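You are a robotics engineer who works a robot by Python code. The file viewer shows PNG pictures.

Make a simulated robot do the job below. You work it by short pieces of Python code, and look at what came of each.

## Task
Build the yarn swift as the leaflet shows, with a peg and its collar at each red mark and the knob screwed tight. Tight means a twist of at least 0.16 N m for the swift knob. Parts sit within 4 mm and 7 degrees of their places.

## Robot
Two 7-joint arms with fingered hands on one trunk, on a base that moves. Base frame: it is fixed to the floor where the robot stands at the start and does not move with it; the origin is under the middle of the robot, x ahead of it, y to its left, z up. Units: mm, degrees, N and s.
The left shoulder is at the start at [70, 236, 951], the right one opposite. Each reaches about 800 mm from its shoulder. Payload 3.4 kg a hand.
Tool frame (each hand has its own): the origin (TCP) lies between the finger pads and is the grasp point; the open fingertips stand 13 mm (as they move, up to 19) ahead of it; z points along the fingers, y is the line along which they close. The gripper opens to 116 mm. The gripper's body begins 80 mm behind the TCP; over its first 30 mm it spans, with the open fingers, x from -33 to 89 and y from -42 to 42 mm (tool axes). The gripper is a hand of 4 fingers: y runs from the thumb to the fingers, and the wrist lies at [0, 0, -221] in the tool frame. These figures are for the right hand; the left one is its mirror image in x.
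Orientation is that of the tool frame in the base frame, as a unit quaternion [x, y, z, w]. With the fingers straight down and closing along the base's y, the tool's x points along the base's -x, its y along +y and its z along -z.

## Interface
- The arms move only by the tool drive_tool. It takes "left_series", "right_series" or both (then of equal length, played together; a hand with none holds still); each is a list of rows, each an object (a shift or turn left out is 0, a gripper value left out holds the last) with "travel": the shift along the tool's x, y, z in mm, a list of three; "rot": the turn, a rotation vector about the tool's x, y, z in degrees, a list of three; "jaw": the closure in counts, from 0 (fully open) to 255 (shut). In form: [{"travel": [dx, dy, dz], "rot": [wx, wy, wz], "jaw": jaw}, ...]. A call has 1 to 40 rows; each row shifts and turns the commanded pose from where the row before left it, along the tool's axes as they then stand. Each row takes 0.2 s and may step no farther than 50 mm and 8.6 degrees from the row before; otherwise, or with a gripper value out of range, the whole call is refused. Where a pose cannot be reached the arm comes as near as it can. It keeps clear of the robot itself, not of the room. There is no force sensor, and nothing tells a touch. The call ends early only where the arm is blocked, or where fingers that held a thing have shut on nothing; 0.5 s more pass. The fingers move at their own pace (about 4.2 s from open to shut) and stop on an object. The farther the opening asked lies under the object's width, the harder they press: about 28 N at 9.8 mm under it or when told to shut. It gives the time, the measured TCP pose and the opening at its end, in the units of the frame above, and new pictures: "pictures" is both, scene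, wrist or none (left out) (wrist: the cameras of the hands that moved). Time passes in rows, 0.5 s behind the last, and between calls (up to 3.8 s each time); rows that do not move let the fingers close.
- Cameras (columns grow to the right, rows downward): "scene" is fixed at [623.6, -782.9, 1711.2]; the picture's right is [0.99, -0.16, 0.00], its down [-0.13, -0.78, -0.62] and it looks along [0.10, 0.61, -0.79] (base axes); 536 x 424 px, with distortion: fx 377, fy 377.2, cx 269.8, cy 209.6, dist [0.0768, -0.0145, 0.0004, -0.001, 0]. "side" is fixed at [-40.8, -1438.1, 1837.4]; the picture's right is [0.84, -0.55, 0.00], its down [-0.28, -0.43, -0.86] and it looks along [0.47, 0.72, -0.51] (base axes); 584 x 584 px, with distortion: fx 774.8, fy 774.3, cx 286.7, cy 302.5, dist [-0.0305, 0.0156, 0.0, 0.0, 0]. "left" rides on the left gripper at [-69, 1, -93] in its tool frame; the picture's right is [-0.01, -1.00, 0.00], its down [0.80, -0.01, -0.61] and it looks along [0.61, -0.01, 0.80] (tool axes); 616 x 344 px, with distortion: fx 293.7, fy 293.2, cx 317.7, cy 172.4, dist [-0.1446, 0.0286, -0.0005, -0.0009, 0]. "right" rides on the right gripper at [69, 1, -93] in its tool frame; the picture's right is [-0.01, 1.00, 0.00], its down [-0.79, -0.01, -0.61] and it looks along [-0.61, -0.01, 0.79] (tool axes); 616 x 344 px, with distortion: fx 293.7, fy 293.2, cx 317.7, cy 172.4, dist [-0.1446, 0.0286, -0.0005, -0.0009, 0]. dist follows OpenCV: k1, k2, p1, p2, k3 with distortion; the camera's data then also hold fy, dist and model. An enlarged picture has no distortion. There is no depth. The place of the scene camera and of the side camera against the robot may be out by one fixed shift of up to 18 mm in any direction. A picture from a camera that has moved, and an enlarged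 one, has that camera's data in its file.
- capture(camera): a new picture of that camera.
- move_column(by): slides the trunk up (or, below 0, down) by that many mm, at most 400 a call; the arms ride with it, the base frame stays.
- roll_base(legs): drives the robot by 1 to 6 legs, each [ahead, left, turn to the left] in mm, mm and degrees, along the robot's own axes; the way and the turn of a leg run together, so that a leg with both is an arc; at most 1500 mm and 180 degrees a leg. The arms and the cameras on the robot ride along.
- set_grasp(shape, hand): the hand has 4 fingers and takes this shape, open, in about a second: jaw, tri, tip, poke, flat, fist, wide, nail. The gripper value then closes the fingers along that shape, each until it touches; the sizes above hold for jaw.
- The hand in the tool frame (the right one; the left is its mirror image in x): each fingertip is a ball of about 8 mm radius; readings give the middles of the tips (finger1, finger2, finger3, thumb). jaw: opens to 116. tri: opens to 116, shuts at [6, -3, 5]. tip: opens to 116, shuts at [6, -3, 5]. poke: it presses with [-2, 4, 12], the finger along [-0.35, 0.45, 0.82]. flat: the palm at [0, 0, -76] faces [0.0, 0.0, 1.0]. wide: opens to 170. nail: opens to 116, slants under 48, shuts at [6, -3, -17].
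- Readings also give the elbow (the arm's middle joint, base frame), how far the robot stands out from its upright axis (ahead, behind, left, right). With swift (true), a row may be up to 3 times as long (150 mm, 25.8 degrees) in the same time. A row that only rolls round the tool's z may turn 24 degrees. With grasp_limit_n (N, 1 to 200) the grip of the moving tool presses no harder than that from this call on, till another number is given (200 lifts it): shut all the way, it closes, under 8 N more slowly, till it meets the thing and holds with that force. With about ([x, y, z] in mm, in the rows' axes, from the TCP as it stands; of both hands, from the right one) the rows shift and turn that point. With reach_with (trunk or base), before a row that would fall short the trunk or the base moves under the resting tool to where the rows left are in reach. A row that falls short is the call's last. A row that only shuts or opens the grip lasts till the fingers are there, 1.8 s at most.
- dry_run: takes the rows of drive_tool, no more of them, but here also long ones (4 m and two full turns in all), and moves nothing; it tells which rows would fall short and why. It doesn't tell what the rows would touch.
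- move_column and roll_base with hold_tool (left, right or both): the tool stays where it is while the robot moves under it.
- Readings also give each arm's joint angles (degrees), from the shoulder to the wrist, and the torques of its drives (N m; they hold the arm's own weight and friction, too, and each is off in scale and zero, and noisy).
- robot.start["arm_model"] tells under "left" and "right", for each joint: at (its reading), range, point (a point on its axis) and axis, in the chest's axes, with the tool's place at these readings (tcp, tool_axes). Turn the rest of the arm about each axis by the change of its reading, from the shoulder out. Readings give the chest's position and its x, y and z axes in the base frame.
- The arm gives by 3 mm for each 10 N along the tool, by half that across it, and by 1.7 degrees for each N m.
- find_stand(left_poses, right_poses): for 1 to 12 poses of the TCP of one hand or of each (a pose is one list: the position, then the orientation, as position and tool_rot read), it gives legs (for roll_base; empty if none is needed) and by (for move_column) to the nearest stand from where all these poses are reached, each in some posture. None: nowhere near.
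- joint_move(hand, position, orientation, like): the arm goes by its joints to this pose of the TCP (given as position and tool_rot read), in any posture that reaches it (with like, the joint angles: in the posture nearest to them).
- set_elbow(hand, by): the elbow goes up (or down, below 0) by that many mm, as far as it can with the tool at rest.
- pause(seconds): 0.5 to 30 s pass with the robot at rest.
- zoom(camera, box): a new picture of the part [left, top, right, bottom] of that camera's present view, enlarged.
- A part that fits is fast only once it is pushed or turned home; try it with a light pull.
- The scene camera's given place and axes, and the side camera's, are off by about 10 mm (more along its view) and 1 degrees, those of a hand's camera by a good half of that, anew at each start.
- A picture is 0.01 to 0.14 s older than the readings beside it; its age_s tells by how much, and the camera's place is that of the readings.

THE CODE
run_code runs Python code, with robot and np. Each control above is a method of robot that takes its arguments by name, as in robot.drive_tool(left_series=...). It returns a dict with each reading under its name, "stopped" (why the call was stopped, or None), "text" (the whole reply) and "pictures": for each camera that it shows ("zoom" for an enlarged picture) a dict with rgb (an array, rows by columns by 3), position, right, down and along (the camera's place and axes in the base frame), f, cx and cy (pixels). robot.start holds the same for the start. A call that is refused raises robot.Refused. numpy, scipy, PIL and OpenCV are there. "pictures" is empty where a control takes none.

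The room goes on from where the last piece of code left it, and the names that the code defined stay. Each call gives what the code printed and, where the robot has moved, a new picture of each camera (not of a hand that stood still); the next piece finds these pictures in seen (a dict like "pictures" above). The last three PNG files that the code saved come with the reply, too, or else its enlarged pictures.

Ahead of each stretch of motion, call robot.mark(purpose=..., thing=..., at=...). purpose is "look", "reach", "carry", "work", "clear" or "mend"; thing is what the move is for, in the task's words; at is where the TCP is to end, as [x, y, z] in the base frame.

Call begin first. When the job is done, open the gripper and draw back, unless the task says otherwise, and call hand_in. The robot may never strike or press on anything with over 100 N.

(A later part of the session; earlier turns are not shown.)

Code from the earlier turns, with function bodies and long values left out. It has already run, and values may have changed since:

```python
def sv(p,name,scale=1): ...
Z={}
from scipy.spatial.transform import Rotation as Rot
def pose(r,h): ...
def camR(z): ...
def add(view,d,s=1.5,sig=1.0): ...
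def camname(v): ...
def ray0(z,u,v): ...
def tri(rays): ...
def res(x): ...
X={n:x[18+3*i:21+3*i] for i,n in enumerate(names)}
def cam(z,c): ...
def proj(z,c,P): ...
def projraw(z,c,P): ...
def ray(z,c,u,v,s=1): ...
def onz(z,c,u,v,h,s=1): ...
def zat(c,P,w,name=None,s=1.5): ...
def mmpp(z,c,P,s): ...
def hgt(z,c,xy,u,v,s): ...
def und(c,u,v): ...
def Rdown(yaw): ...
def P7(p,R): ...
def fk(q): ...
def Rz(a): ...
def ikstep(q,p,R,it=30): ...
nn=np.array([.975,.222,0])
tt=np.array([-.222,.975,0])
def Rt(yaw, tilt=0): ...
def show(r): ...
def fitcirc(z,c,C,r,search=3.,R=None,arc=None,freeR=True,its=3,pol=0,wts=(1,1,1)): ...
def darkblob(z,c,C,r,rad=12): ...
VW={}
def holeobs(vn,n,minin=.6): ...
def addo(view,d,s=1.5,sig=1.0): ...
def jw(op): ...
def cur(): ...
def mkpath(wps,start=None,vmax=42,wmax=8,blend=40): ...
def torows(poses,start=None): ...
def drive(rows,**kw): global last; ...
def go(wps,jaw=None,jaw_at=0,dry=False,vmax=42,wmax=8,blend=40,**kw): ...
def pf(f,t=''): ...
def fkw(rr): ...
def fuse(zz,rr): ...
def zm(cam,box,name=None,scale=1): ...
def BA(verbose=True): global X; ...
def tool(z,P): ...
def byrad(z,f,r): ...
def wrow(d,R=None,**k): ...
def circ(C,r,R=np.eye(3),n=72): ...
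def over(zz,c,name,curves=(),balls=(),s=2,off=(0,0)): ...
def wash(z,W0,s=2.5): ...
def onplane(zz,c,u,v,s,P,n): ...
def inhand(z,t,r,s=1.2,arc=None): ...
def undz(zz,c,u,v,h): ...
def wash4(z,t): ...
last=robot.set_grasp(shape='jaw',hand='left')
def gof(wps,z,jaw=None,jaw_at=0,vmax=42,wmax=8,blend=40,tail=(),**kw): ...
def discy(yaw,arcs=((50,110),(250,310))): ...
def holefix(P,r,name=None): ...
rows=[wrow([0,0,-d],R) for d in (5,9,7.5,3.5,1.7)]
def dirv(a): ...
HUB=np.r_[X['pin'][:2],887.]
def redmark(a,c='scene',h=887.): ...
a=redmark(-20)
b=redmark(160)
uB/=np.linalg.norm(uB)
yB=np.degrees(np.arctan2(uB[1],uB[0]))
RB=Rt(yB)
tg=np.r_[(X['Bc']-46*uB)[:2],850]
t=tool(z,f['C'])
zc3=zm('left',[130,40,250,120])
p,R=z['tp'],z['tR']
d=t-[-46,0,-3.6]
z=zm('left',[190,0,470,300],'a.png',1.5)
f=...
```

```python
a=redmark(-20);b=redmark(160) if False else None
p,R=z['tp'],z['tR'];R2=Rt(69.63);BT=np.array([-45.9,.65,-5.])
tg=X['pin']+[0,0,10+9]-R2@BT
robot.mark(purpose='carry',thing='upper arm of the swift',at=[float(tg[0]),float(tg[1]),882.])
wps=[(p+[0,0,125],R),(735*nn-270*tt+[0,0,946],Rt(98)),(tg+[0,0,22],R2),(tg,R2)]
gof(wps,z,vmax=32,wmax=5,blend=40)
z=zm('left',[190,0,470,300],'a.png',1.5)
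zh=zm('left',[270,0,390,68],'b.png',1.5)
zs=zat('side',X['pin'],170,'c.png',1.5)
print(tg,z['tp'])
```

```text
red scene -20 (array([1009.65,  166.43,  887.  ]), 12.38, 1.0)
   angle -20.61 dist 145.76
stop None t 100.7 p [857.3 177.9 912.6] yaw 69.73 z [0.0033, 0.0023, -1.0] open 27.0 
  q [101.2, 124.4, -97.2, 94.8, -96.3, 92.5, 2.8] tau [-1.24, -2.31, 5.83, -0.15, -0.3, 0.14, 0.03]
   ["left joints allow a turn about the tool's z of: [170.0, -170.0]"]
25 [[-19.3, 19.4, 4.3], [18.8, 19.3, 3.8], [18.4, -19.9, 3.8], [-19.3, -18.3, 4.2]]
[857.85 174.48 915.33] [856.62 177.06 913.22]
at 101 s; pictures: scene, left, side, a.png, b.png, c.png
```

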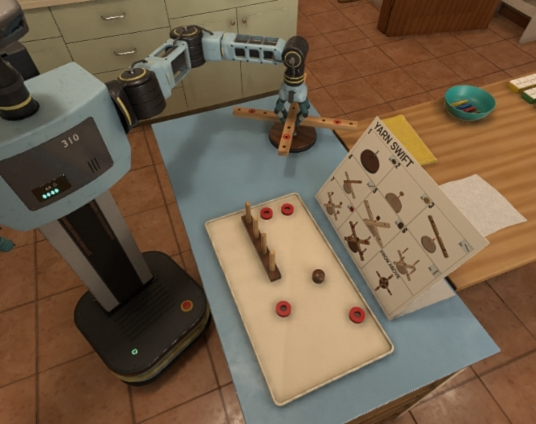

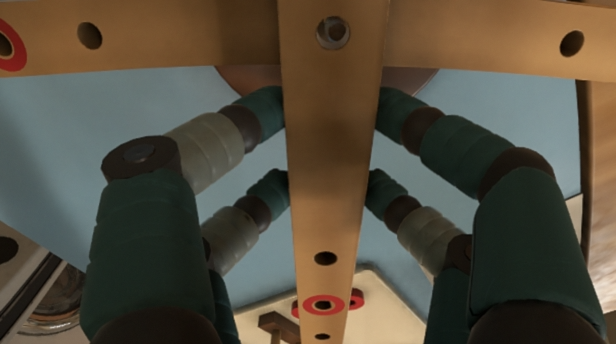

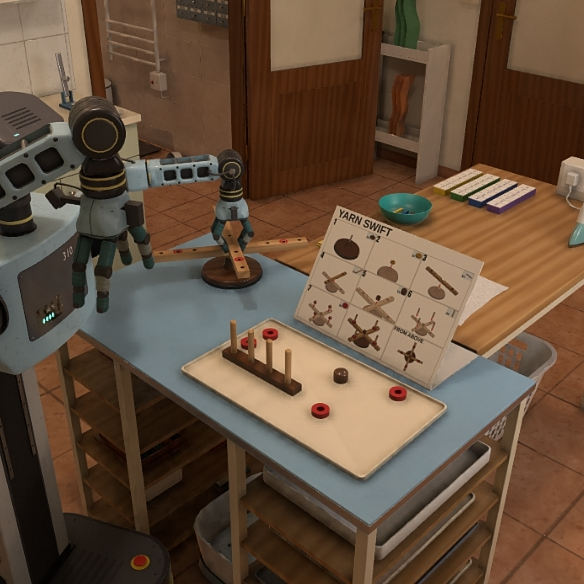

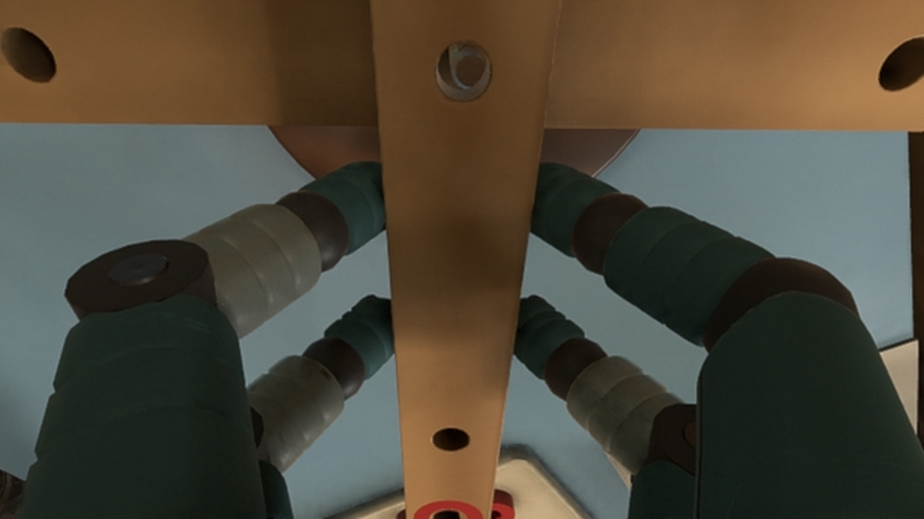

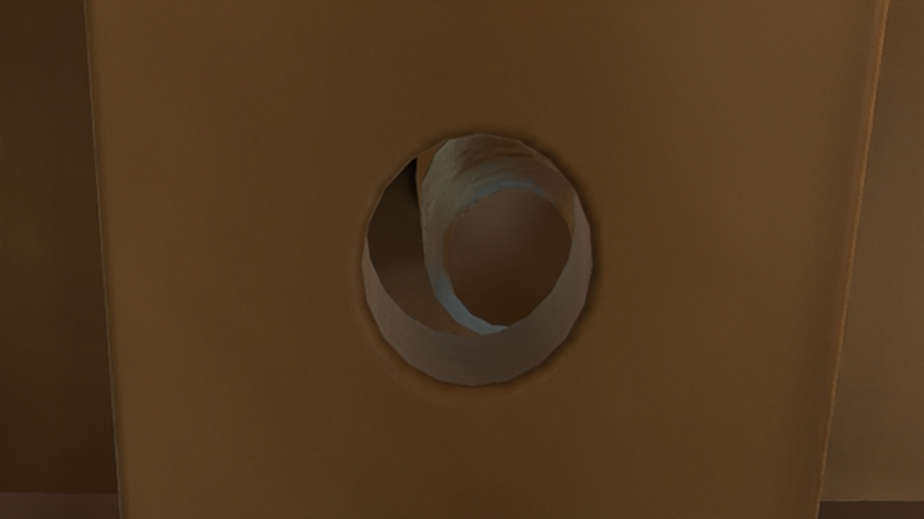

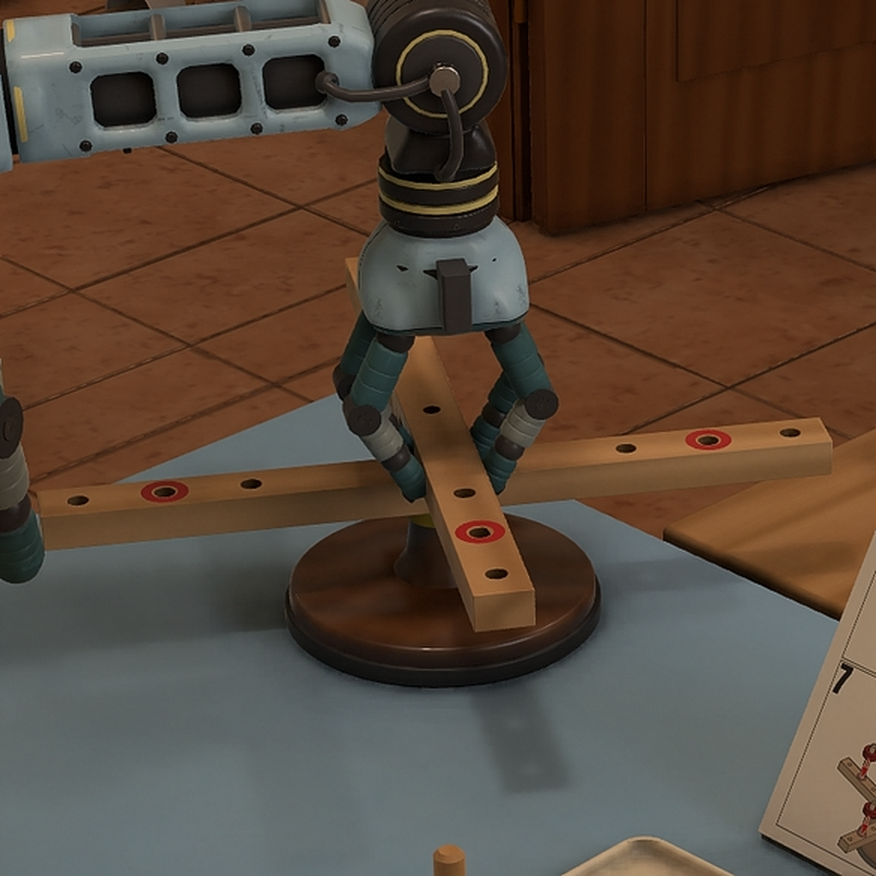

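```python
f=fitcirc(zh,'left',zh['tp']+zh['tR']@BT,4.7,.8,R=zh['tR']);pf(f,'hole');th=tool(zh,f['C']);print(th)
f=fitcirc(zh,'left',onz(zh,'left',508,257,X['pin'][2],1.5),2.8,.4,arc=[(50,240)]);pf(f,'pin');tp_=tool(zh,f['C']);print(tp_)
zl=zm('left',[40,0,160,70]);zr_=zm('left',[510,5,616,75]);hs=[]
for zz,a in((zl,159.6),(zr_,-20.4)):
    P=HUB+100*dirv(a);f=fitcirc(zz,'left',darkblob(zz,'left',P,5.5,5),5.5,1,pol=1);pf(f);hs.append(tool(zz,f['C']))
print(hs,(hs[0]+hs[1])/2,np.linalg.norm(hs[0]-hs[1]),'A angle in tool',np.degrees(np.arctan2(*(hs[0]-hs[1])[1::-1])))
f=fitcirc(z,'left',z['tp']+z['tR']@[54.3,.7,-5.2],5.5,1.2,R=z['tR'],pol=1);t4=tool(z,f['C']);print(t4,'B angle',np.degrees(np.arctan2(*(t4-th)[1::-1])))
print(z['tR'].T@[0,0,-1.]*100)
```

```text
hole (array([871.93, 220.56, 918.33]), 4.54, 0.88)
[-46.12   0.65  -5.  ]
pin (array([872.87, 217.02, 901.33]), 2.89, 0.98)
[-43.09  -1.4   11.99]
 (array([780.26, 250.66, 887.  ]), 5.45, 0.99)
 (array([967.33, 181.37, 887.  ]), 5.64, 0.97)
[array([-42.61,  97.17,  26.03]), array([ -42.25, -102.32,   26.62])] [-42.43  -2.57  26.33] 199.49086152702156 A angle in tool 90.10243765832396
[54.66  0.48 -5.2 ] B angle -0.10063892950885707
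[  0.24   0.3  100.  ]
at 101 s; pictures: 232_zoom.png, 233_zoom.png
```

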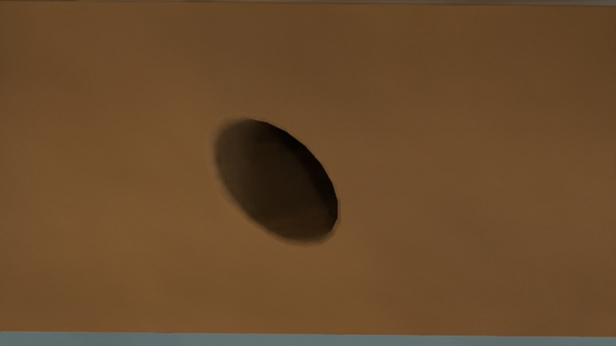

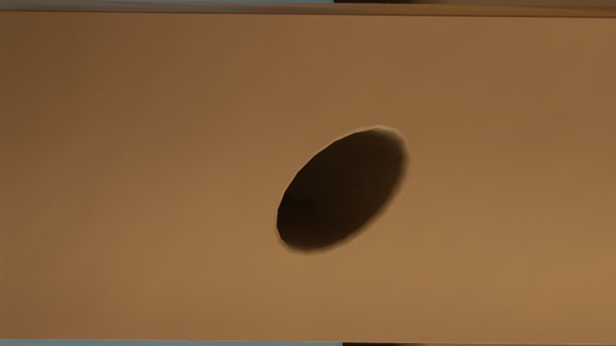

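```python
R=z['tR']
rows=[wrow([0,0,-d],R) for d in (1,2,2.5,2.5,3.5,4.5)]
for k,w in ((0,.65),(1,.35)): rows[k]['travel'][0]+=3.0*w;rows[k]['travel'][1]-=2.1*w
drive(rows)
z=zm('left',[190,0,470,300],'a.png',1.5)
zh=zm('left',[270,0,390,68],'b.png',1.5)
print(z['tp']+z['tR']@BT)
```

```text
stop None t 102.2 p [856.5 172.3 903.6] yaw 69.79 z [0.0081, 0.0129, -0.9999] open 27.3 
  q [100.7, 123.8, -99.1, 95.1, -96.7, 90.1, 4.0] tau [-2.33, -1.47, 3.0, -0.24, 0.27, 0.09, 0.06]
   ["left joints allow a turn about the tool's z of: [170.0, -170.0]"]
[871.3  215.18 908.76]
at 102 s; pictures: scene, left, side, a.png, b.png
```

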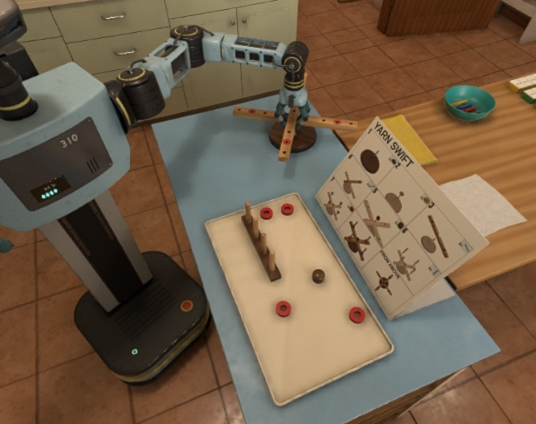

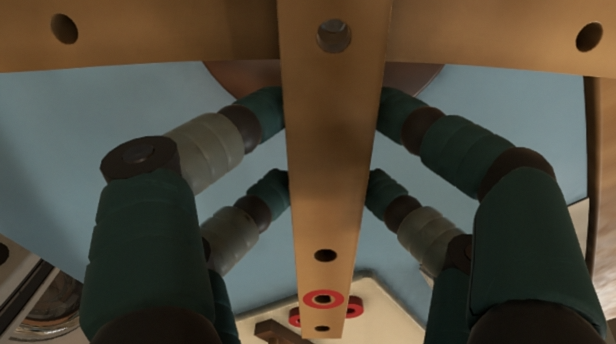

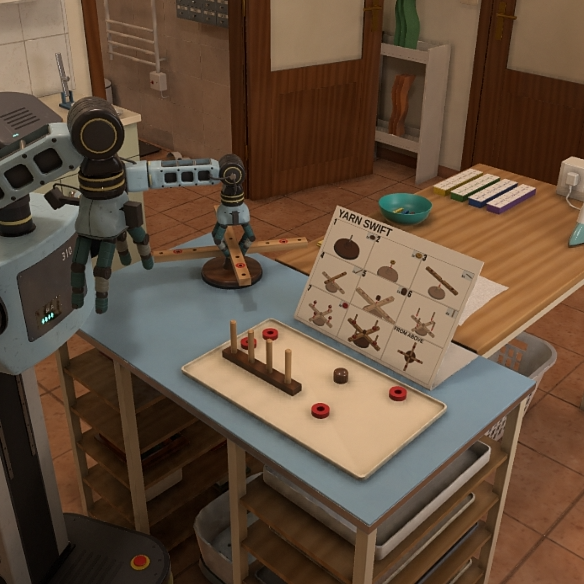

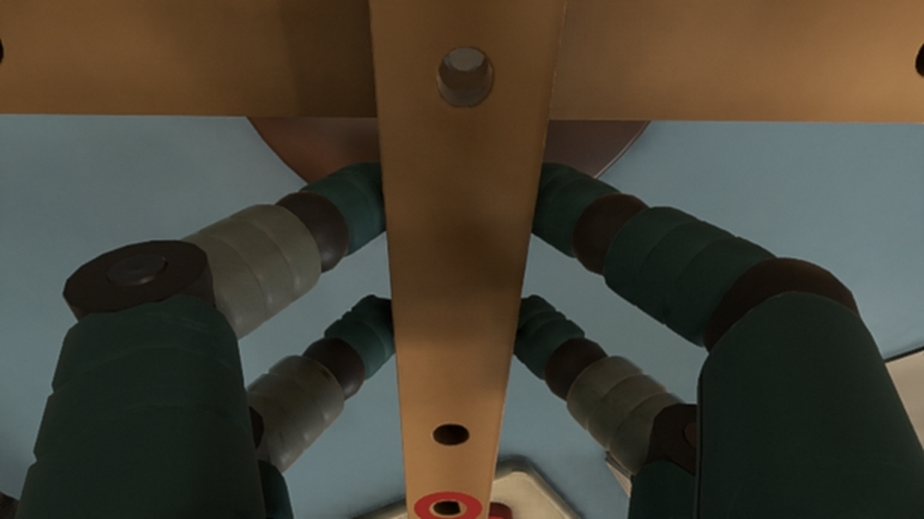

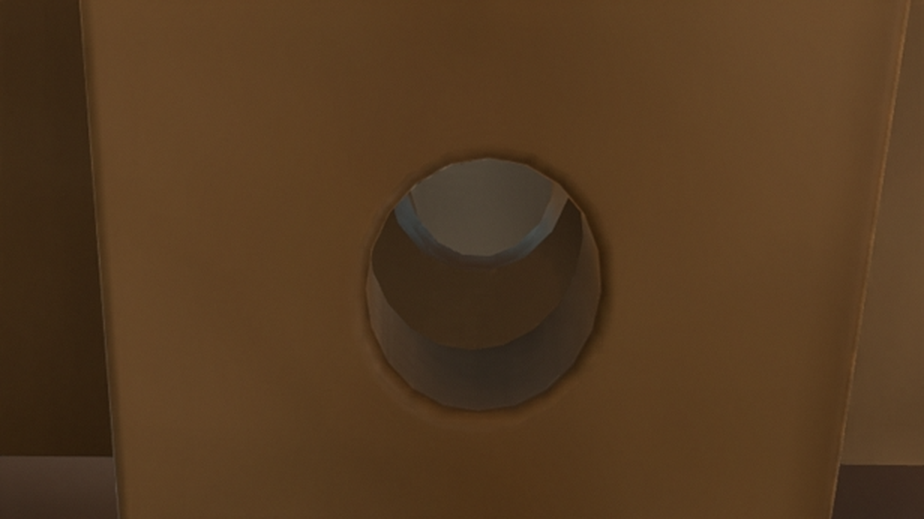

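```python
def holepin(pin_uv,hz=None):
    zh=zm('left',[270,0,390,68],'b.png',1.5)
    f=fitcirc(zh,'left',zh['tp']+zh['tR']@BT,4.6,1.3,R=zh['tR']);pf(f,'hole');th=tool(zh,byrad(zh,f,4.54))
    f=fitcirc(zh,'left',onz(zh,'left',*pin_uv,X['pin'][2],1.5),2.89,.4,arc=[(180,320)],freeR=False);pf(f,'pin');tp_=tool(zh,f['C']);print(th,tp_,tp_-th);return tp_-th
d=holepin((483,180))
robot.mark(purpose='mend',thing='upper arm of the swift',at=[857.,174.,882.])
rows=[wrow([0,0,5],R),wrow([0,0,4.5],R),wrow([0,0,1],R),dict()]
rows[2]['travel'][0]+=float(d[0]);rows[2]['travel'][1]+=float(d[1])
drive(rows)
zh=zm('left',[270,0,390,68],'b.png',1.5);print(zh['tp']+zh['tR']@BT)
```

```text
hole (array([871.32, 214.27, 908.75]), 4.79, 0.93)
pin (array([872.37, 216.92, 901.33]), 2.89, 1.0)
[-45.99   0.55  -9.42] [-47.8    0.27   2.46] [-1.82 -0.28 11.87]
stop None t 103.1 p [859.3 175.  910.7] yaw 69.80 z [0.0021, 0.0039, -1.0] open 27.3 
  q [100.3, 123.6, -97.4, 94.2, -95.7, 91.5, 3.1] tau [-1.24, -2.12, 6.16, -0.59, -0.23, 0.32, -0.04]
   ["left joints allow a turn about the tool's z of: [170.0, -170.0]"]
[874.45 217.79 915.88]
at 103 s; pictures: scene, left, side, b.png
```

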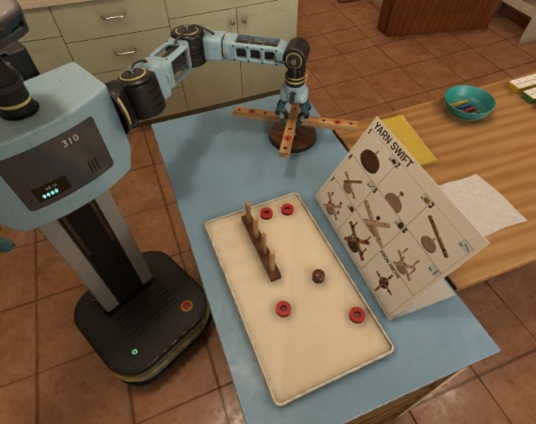

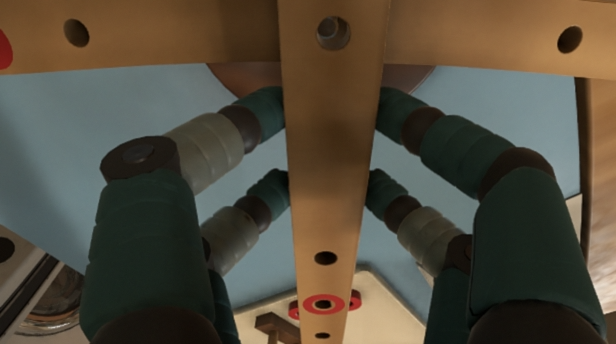

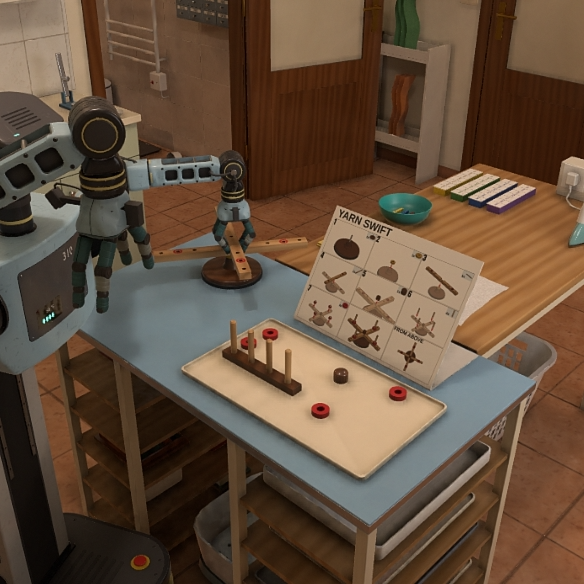

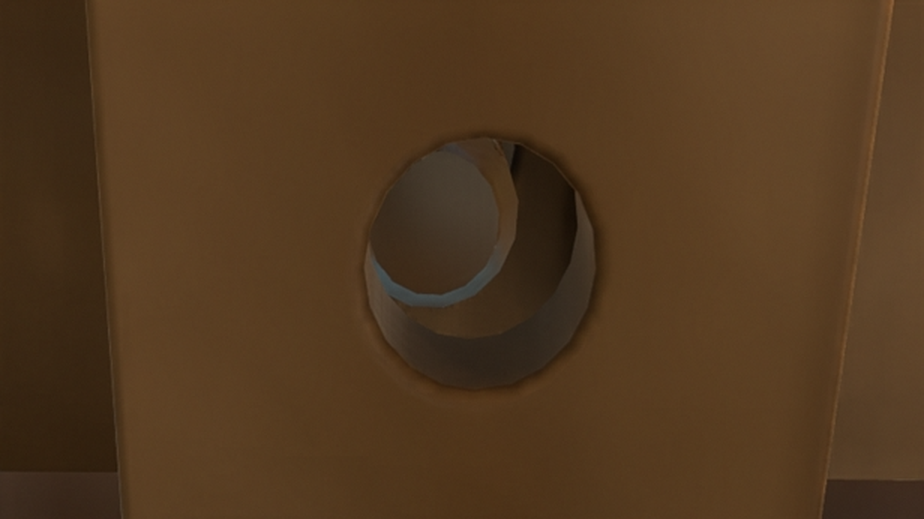

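```python
def holepin(pin_uv=None,arc=None):
    zh=zm('left',[270,0,390,68],'b.png',1.5)
    f=fitcirc(zh,'left',zh['tp']+zh['tR']@BT,4.6,1.3,R=zh['tR']);pf(f,'hole');th=tool(zh,byrad(zh,f,4.54))
    f=fitcirc(zh,'left',onz(zh,'left',*pin_uv,X['pin'][2],1.5),2.89,.5,arc=arc,freeR=False);pf(f,'pin');tp_=tool(zh,f['C']);print(th,tp_,tp_-th);return tp_-th
d=holepin((433,222),[(200,400)])
rows=[wrow([0,0,-1.5],R),wrow([0,0,-1.5],R),dict()]
rows[0]['travel'][0]+=float(d[0]);rows[0]['travel'][1]+=float(d[1])*.5
drive(rows)
zh=zm('left',[270,0,390,68],'b.png',1.5);print(zh['tp']+zh['tR']@BT)
```

```text
hole (array([874.68, 217.74, 915.88]), 4.72, 0.86)
pin (array([872.89, 217.24, 901.33]), 2.89, 1.0)
[-46.59   0.59  -8.22] [-44.81   1.95   9.55] [ 1.78  1.36 17.77]
stop None t 103.8 p [857.6 173.  907.8] yaw 69.80 z [0.0021, 0.0039, -1.0] open 27.3 
  q [100.2, 123.8, -97.9, 95.0, -95.8, 91.0, 3.7] tau [-1.14, -1.55, 6.06, -0.39, -0.25, 0.15, 0.01]
   ["left joints allow a turn about the tool's z of: [170.0, -170.0]"]
[872.53 215.45 913.43]
at 104 s; pictures: scene, left, side, b.png
```

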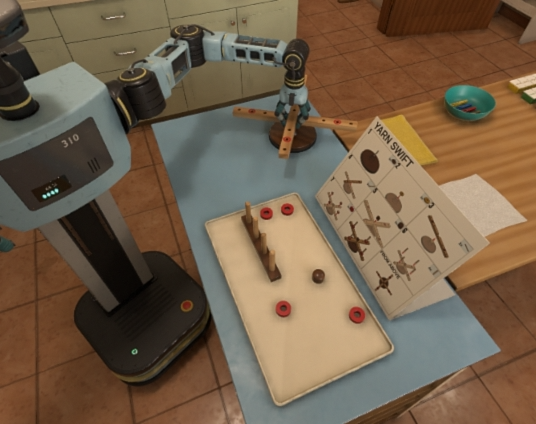

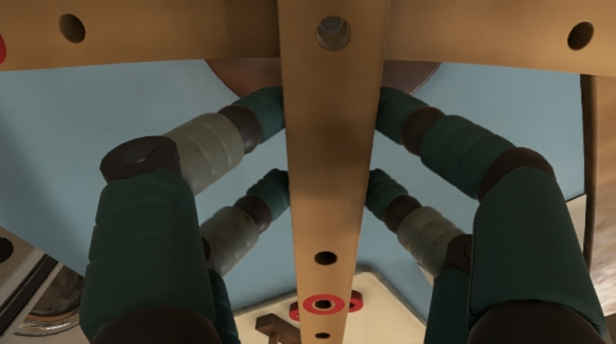

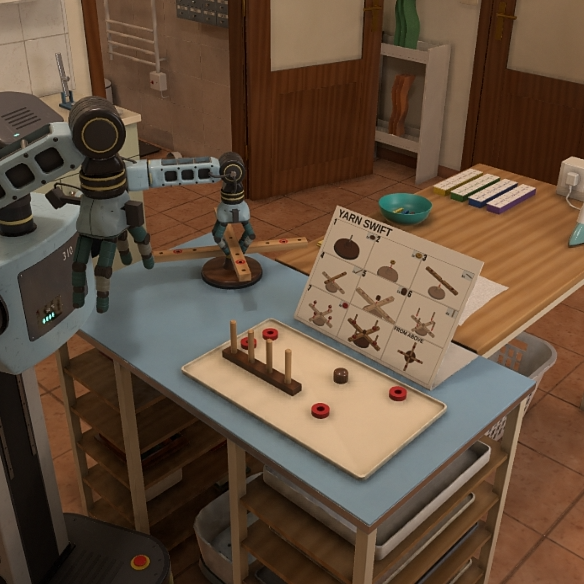

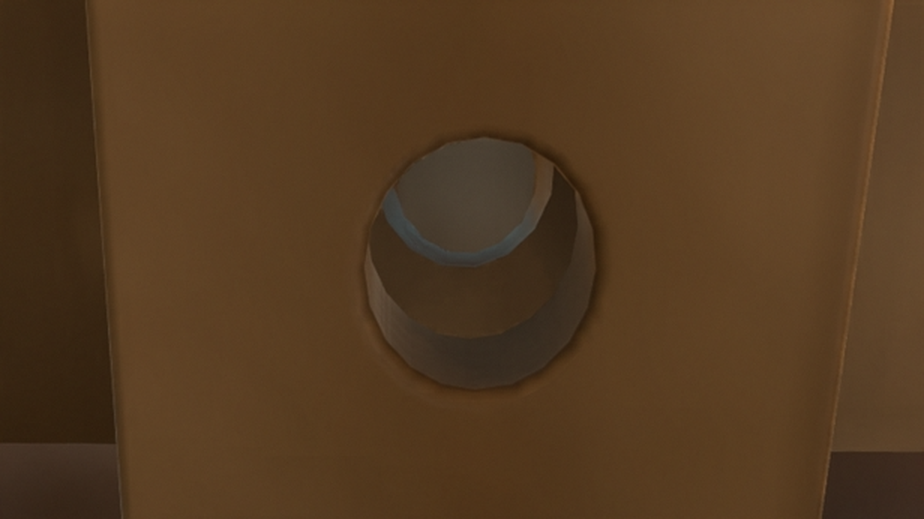

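```python
def holepin(pin_uv=None,arc=None):
    zh=zm('left',[270,0,390,68],'b.png',1.5)
    f=fitcirc(zh,'left',zh['tp']+zh['tR']@BT,4.6,1.3,R=zh['tR']);th=tool(zh,f['C'])
    f=fitcirc(zh,'left',onz(zh,'left',*pin_uv,X['pin'][2],1.5),2.89,.5,arc=arc,freeR=False);pf(f,'pin');tp_=tool(zh,f['C']);print(th,tp_,tp_-th);return tp_-th
d=holepin((467,178),[(180,330)])
robot.mark(purpose='carry',thing='upper arm of the swift',at=[857.,174.,882.])
rows=[wrow([0,0,-k],R) for k in (.3,1.2,2,3,3.5)]
rows[0]['travel'][0]+=float(d[0])*.85;rows[0]['travel'][1]+=float(d[1])*.6
drive(rows)
zh=zm('left',[270,0,390,68],'b.png',1.5);print(zh['tp']+zh['tR']@BT)
```

```text
pin (array([872.91, 216.53, 901.33]), 2.89, 1.0)
[-45.87   0.44  -5.  ] [-47.01   0.68   7.1 ] [-1.15  0.24 12.1 ]
stop None t 105.3 p [859.8 173.8 897.8] yaw 69.80 z [0.0005, 0.0028, -1.0] open 27.3 
  q [100.0, 123.6, -99.7, 94.2, -95.7, 88.9, 3.4] tau [-1.13, -2.07, 6.14, -0.36, -0.34, -0.05, 0.01]
   ["left joints allow a turn about the tool's z of: [170.0, -170.0]"]
[873.62 217.19 902.43]
at 105 s; pictures: scene, left, side, b.png
```

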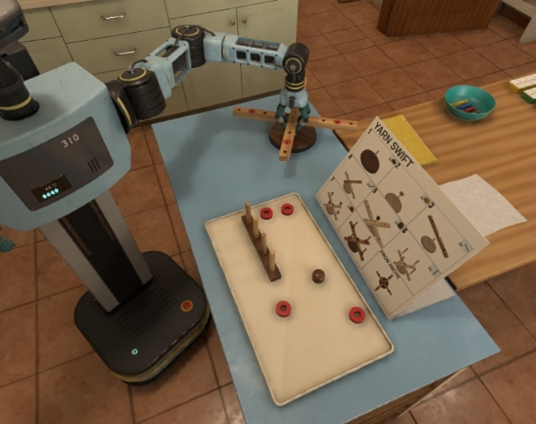

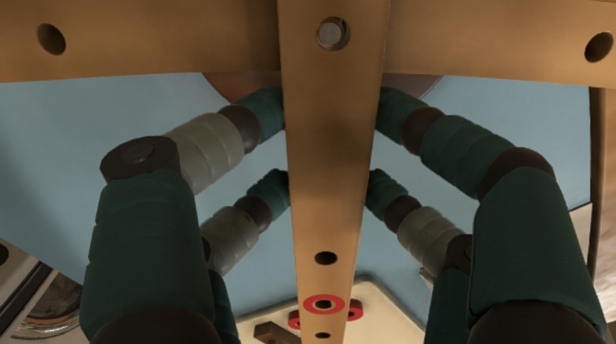

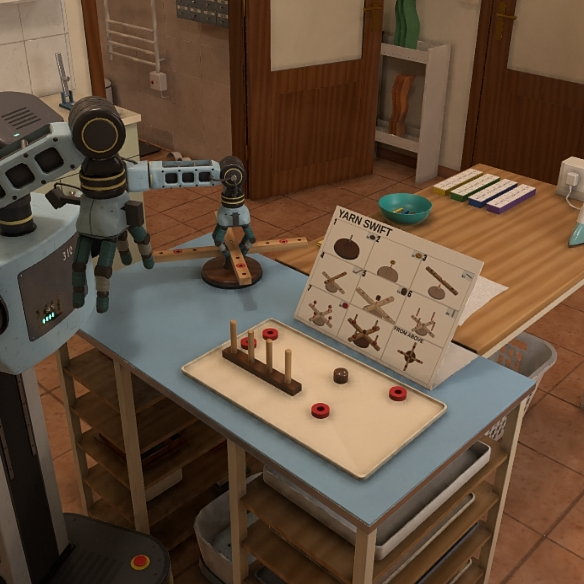

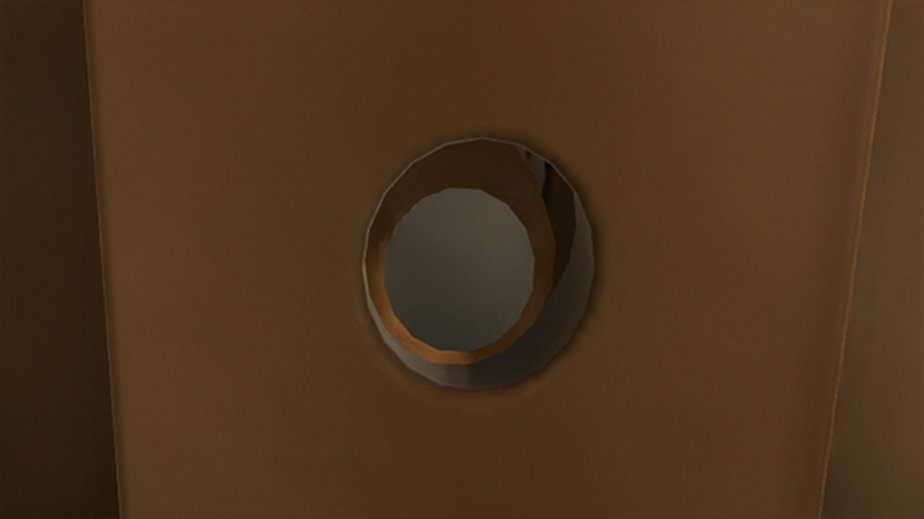

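```python
rows=[wrow([0,0,-k],R) for k in (2.5,3,4,4,2.4)]
rows[0]['travel'][0]+=.3;rows[0]['travel'][1]+=.6
drive(rows)
z=zm('left',[190,0,470,200],'a.png',1.5);print(z['tp']+z['tR']@BT)
zs=zat('side',X['pin'],97,'b.png',1.5)
```

```text
stop None t 106.6 p [857.5 174.6 881.6] yaw 69.80 z [0.0021, 0.0039, -1.0] open 27.3 
  q [100.5, 123.8, -102.1, 94.1, -96.2, 86.9, 3.3] tau [-1.37, -2.0, 5.71, -0.65, -0.39, 0.14, 0.02]
   ["left joints allow a turn about the tool's z of: [170.0, -170.0]"]
[871.79 217.   886.88]
at 107 s; pictures: scene, left, side, a.png, b.png
```

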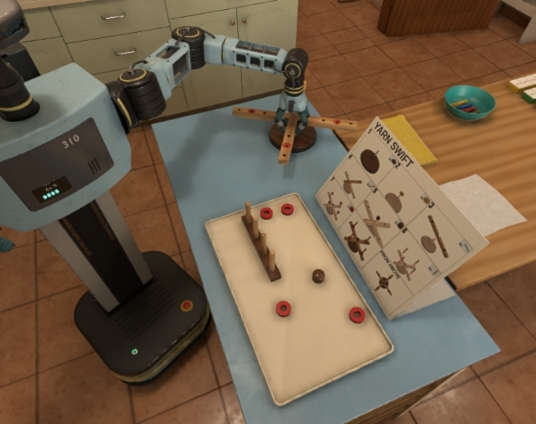

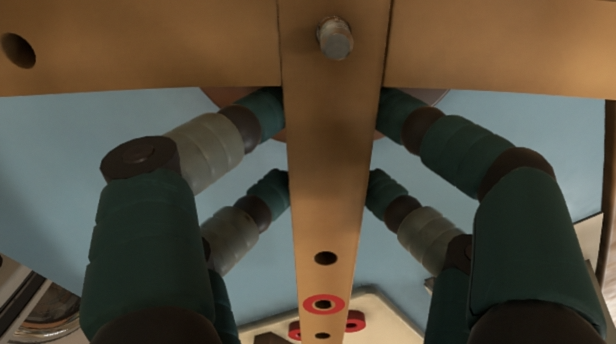

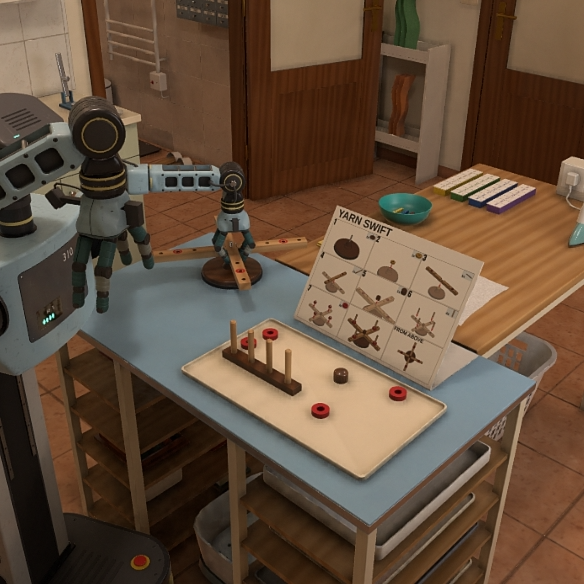

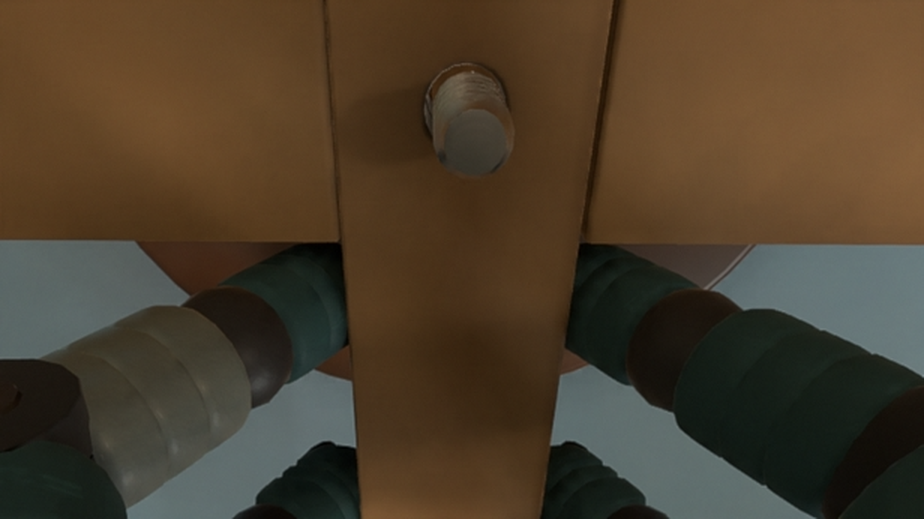

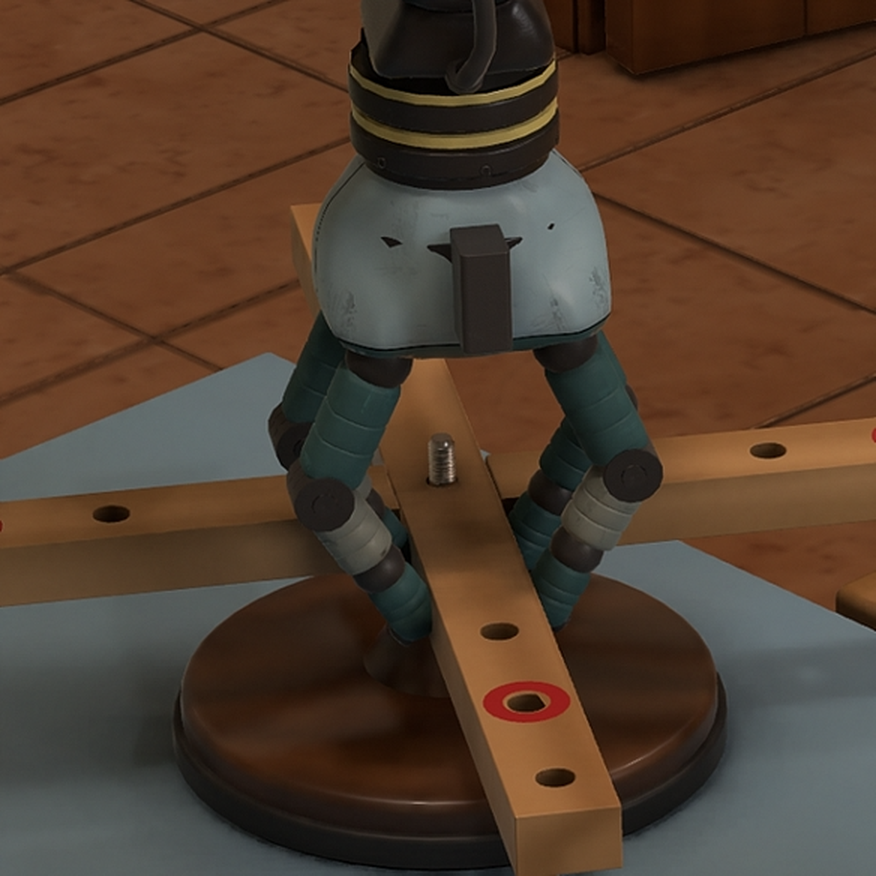

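```python
R=z['tR']
robot.mark(purpose='clear',thing='upper arm of the swift',at=[857.,174.,935.])
drive([dict(jaw=jw(38))]+[wrow([0,0,d],R) for d in (6,14,20)])
zs=zat('side',X['pin'],97,'b.png',1.5)
z=zm('left',[190,0,470,200])
K=tri([ray(Z['side_wk'],'side',735,689,2),ray(Z['sc_wk'],'scene',646,600,2)]);print(K)
f=fitcirc(Z['side_wk'],'side',np.r_[K[:2],804.2],16,1.5,arc=[(175,300)]);pf(f)
f=fitcirc(Z['sc_wk'],'scene',np.r_[K[:2],804.2],16,1.5,arc=[(175,310)]);pf(f);K=f['C']
RK=Rt(183);tg=np.r_[K[:2],852]
robot.mark(purpose='reach',thing='swift knob',at=[float(tg[0]),float(tg[1]),822.])
gof([(z['tp']+[0,-20,25],Rt(75)),(tg+[0,30,80],RK),(tg,RK)],z,blend=50,tail=[dict()],grasp_limit_n=12)
z=zm('left',[220,30,440,220],'a.png',1.5)
zc=zat('side',tg-[0,0,20],60,'c.png',1.5);print(tg,z['tp'])
```

```text
stop None t 108.5 p [856.8 176.9 923.3] yaw 69.80 z [0.0021, 0.0039, -1.0] open 37.0 
  q [98.6, 123.8, -94.3, 94.7, -94.6, 93.1, 3.2] tau [-1.88, -1.54, 5.78, -0.66, -0.13, 0.26, -0.06]
   ["left joints allow a turn about the tool's z of: [170.0, -170.0]"]
[ 829.96 -344.31  824.84]
 (array([ 830.18, -343.59,  804.2 ]), 16.11, 1.0)
 (array([ 830.08, -344.24,  804.2 ]), 15.78, 1.0)
stop None t 112.9 p [ 830.4 -349.   852.5] yaw -176.91 z [0.0021, -0.0019, -1.0] open 37.2 
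  q [86.8, 38.7, -99.9, 58.6, -85.8, 78.2, 165.1] tau [19.62, 0.22, 4.27, -0.88, -0.21, 0.13, 0.05]
   ["left joints allow a turn about the tool's z of: [330.0, 0.0]"]
19 [[-18.9, 27.9, 4.1], [18.9, 27.0, 5.0], [18.2, -27.4, 3.2], [-19.5, -26.7, 4.6]]
[ 830.08 -344.24  852.  ] [ 830.15 -349.31  852.23]
at 113 s; pictures: scene, left, side, b.png, a.png, c.png
```

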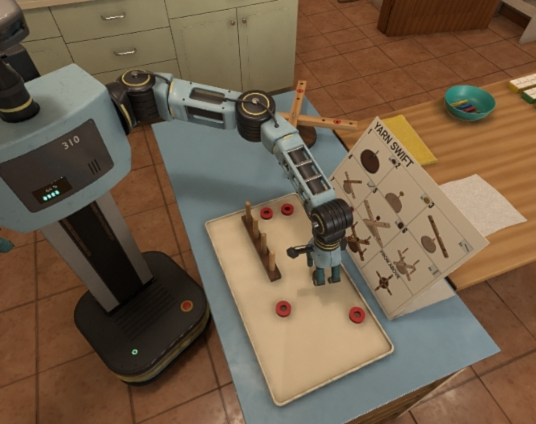

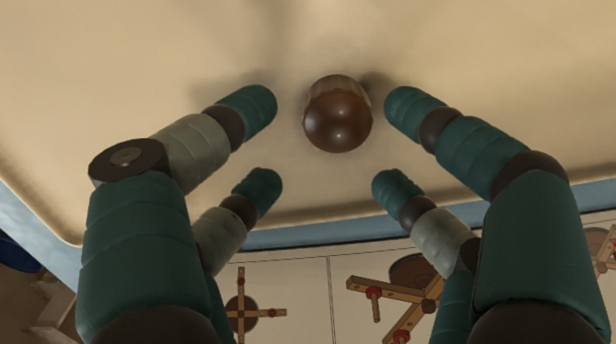

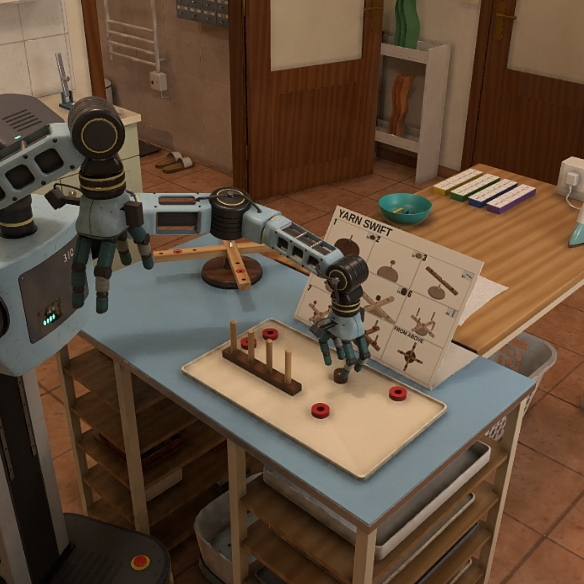

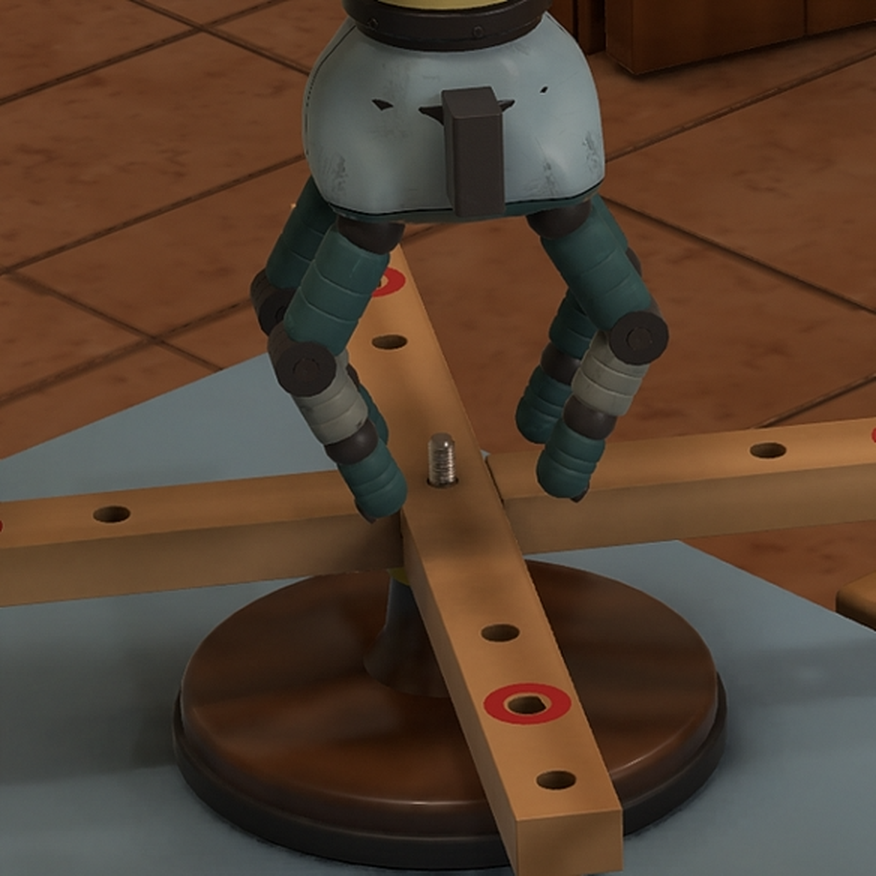

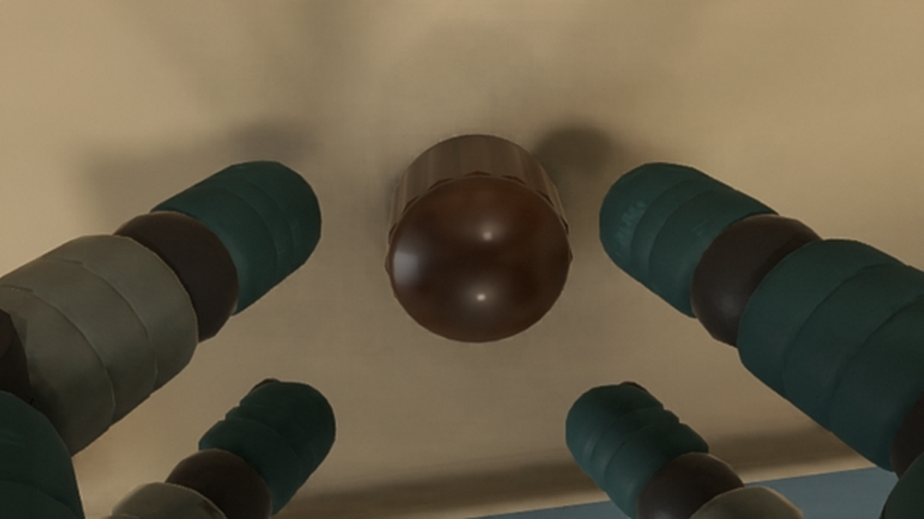

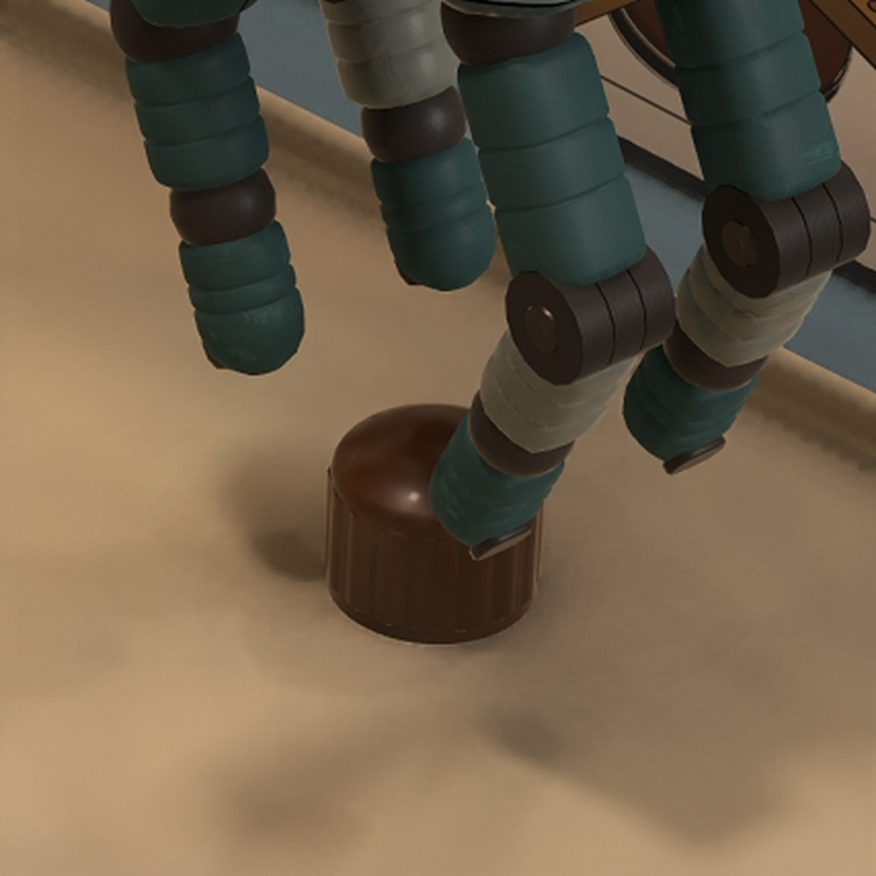

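```python
CMD=[z['tp'].copy(),z['tR'].copy()];LOG=[]
_drive0=drive
def drive(rows,**kw):
    assert 'about' not in kw
    r=_drive0(rows,**kw)
    for w in rows:
        CMD[0]=CMD[0]+CMD[1]@np.array(w.get('travel',[0,0,0]),float);CMD[1]=CMD[1]@Rot.from_rotvec(np.radians(w.get('rot',[0,0,0]))).as_matrix()
    global ZL
    ZL=fuse(dict(robot.capture(camera='left')['pictures']['left']),last)
    e=ZL['tp']-CMD[0];er=np.degrees(Rot.from_matrix(ZL['tR']@CMD[1].T).as_rotvec());LOG.append((CMD[0].copy(),e,er));print('  fused',ZL['tp'],'minus cmd',e,er)
    return r
f=fitcirc(z,'left',K,16,1.5,arc=[(130,235)],freeR=False);pf(f);t=tool(z,f['C']);print(t)
p,R=z['tp'],z['tR'];d=t-[0,.3,17.3];print(d)
gof([(p+R@[d[0],d[1],10],R),(p+R@d,R)],z,jaw=jw(30),vmax=12,blend=5,tail=[dict(jaw=255),dict()],grasp_limit_n=12)
z=zm('left',[230,70,430,230],'a.png',1.5)
zc=zat('side',K+[0,0,15],60,'c.png',1.5)
```

```text
(array([ 829.61, -344.81,  804.2 ]), 16.0, 0.97)
[-0.34 -4.64 48.02]
[-0.34 -4.94 30.72]
stop None t 116.5 p [ 829.9 -343.1  820.8] yaw -176.91 z [0.0001, -0.002, -1.0] open 4.9 
  q [83.4, 38.4, -100.4, 57.4, -86.5, 74.8, 164.5] tau [19.33, 0.28, 4.08, -1.14, -0.14, 0.21, 0.01]
   ["left joints allow a turn about the tool's z of: [330.0, -10.0]"]
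  fused [ 830.11 -344.44  820.72] minus cmd [ 0.53  0.03 -0.78] [0.   0.17 0.03]
5 [[-18.9, 7.3, 4.2], [18.3, 9.7, 2.9], [19.0, -11.2, 3.6], [-20.1, -8.1, 4.5]]
at 117 s; pictures: scene, left, side, a.png, c.png
```

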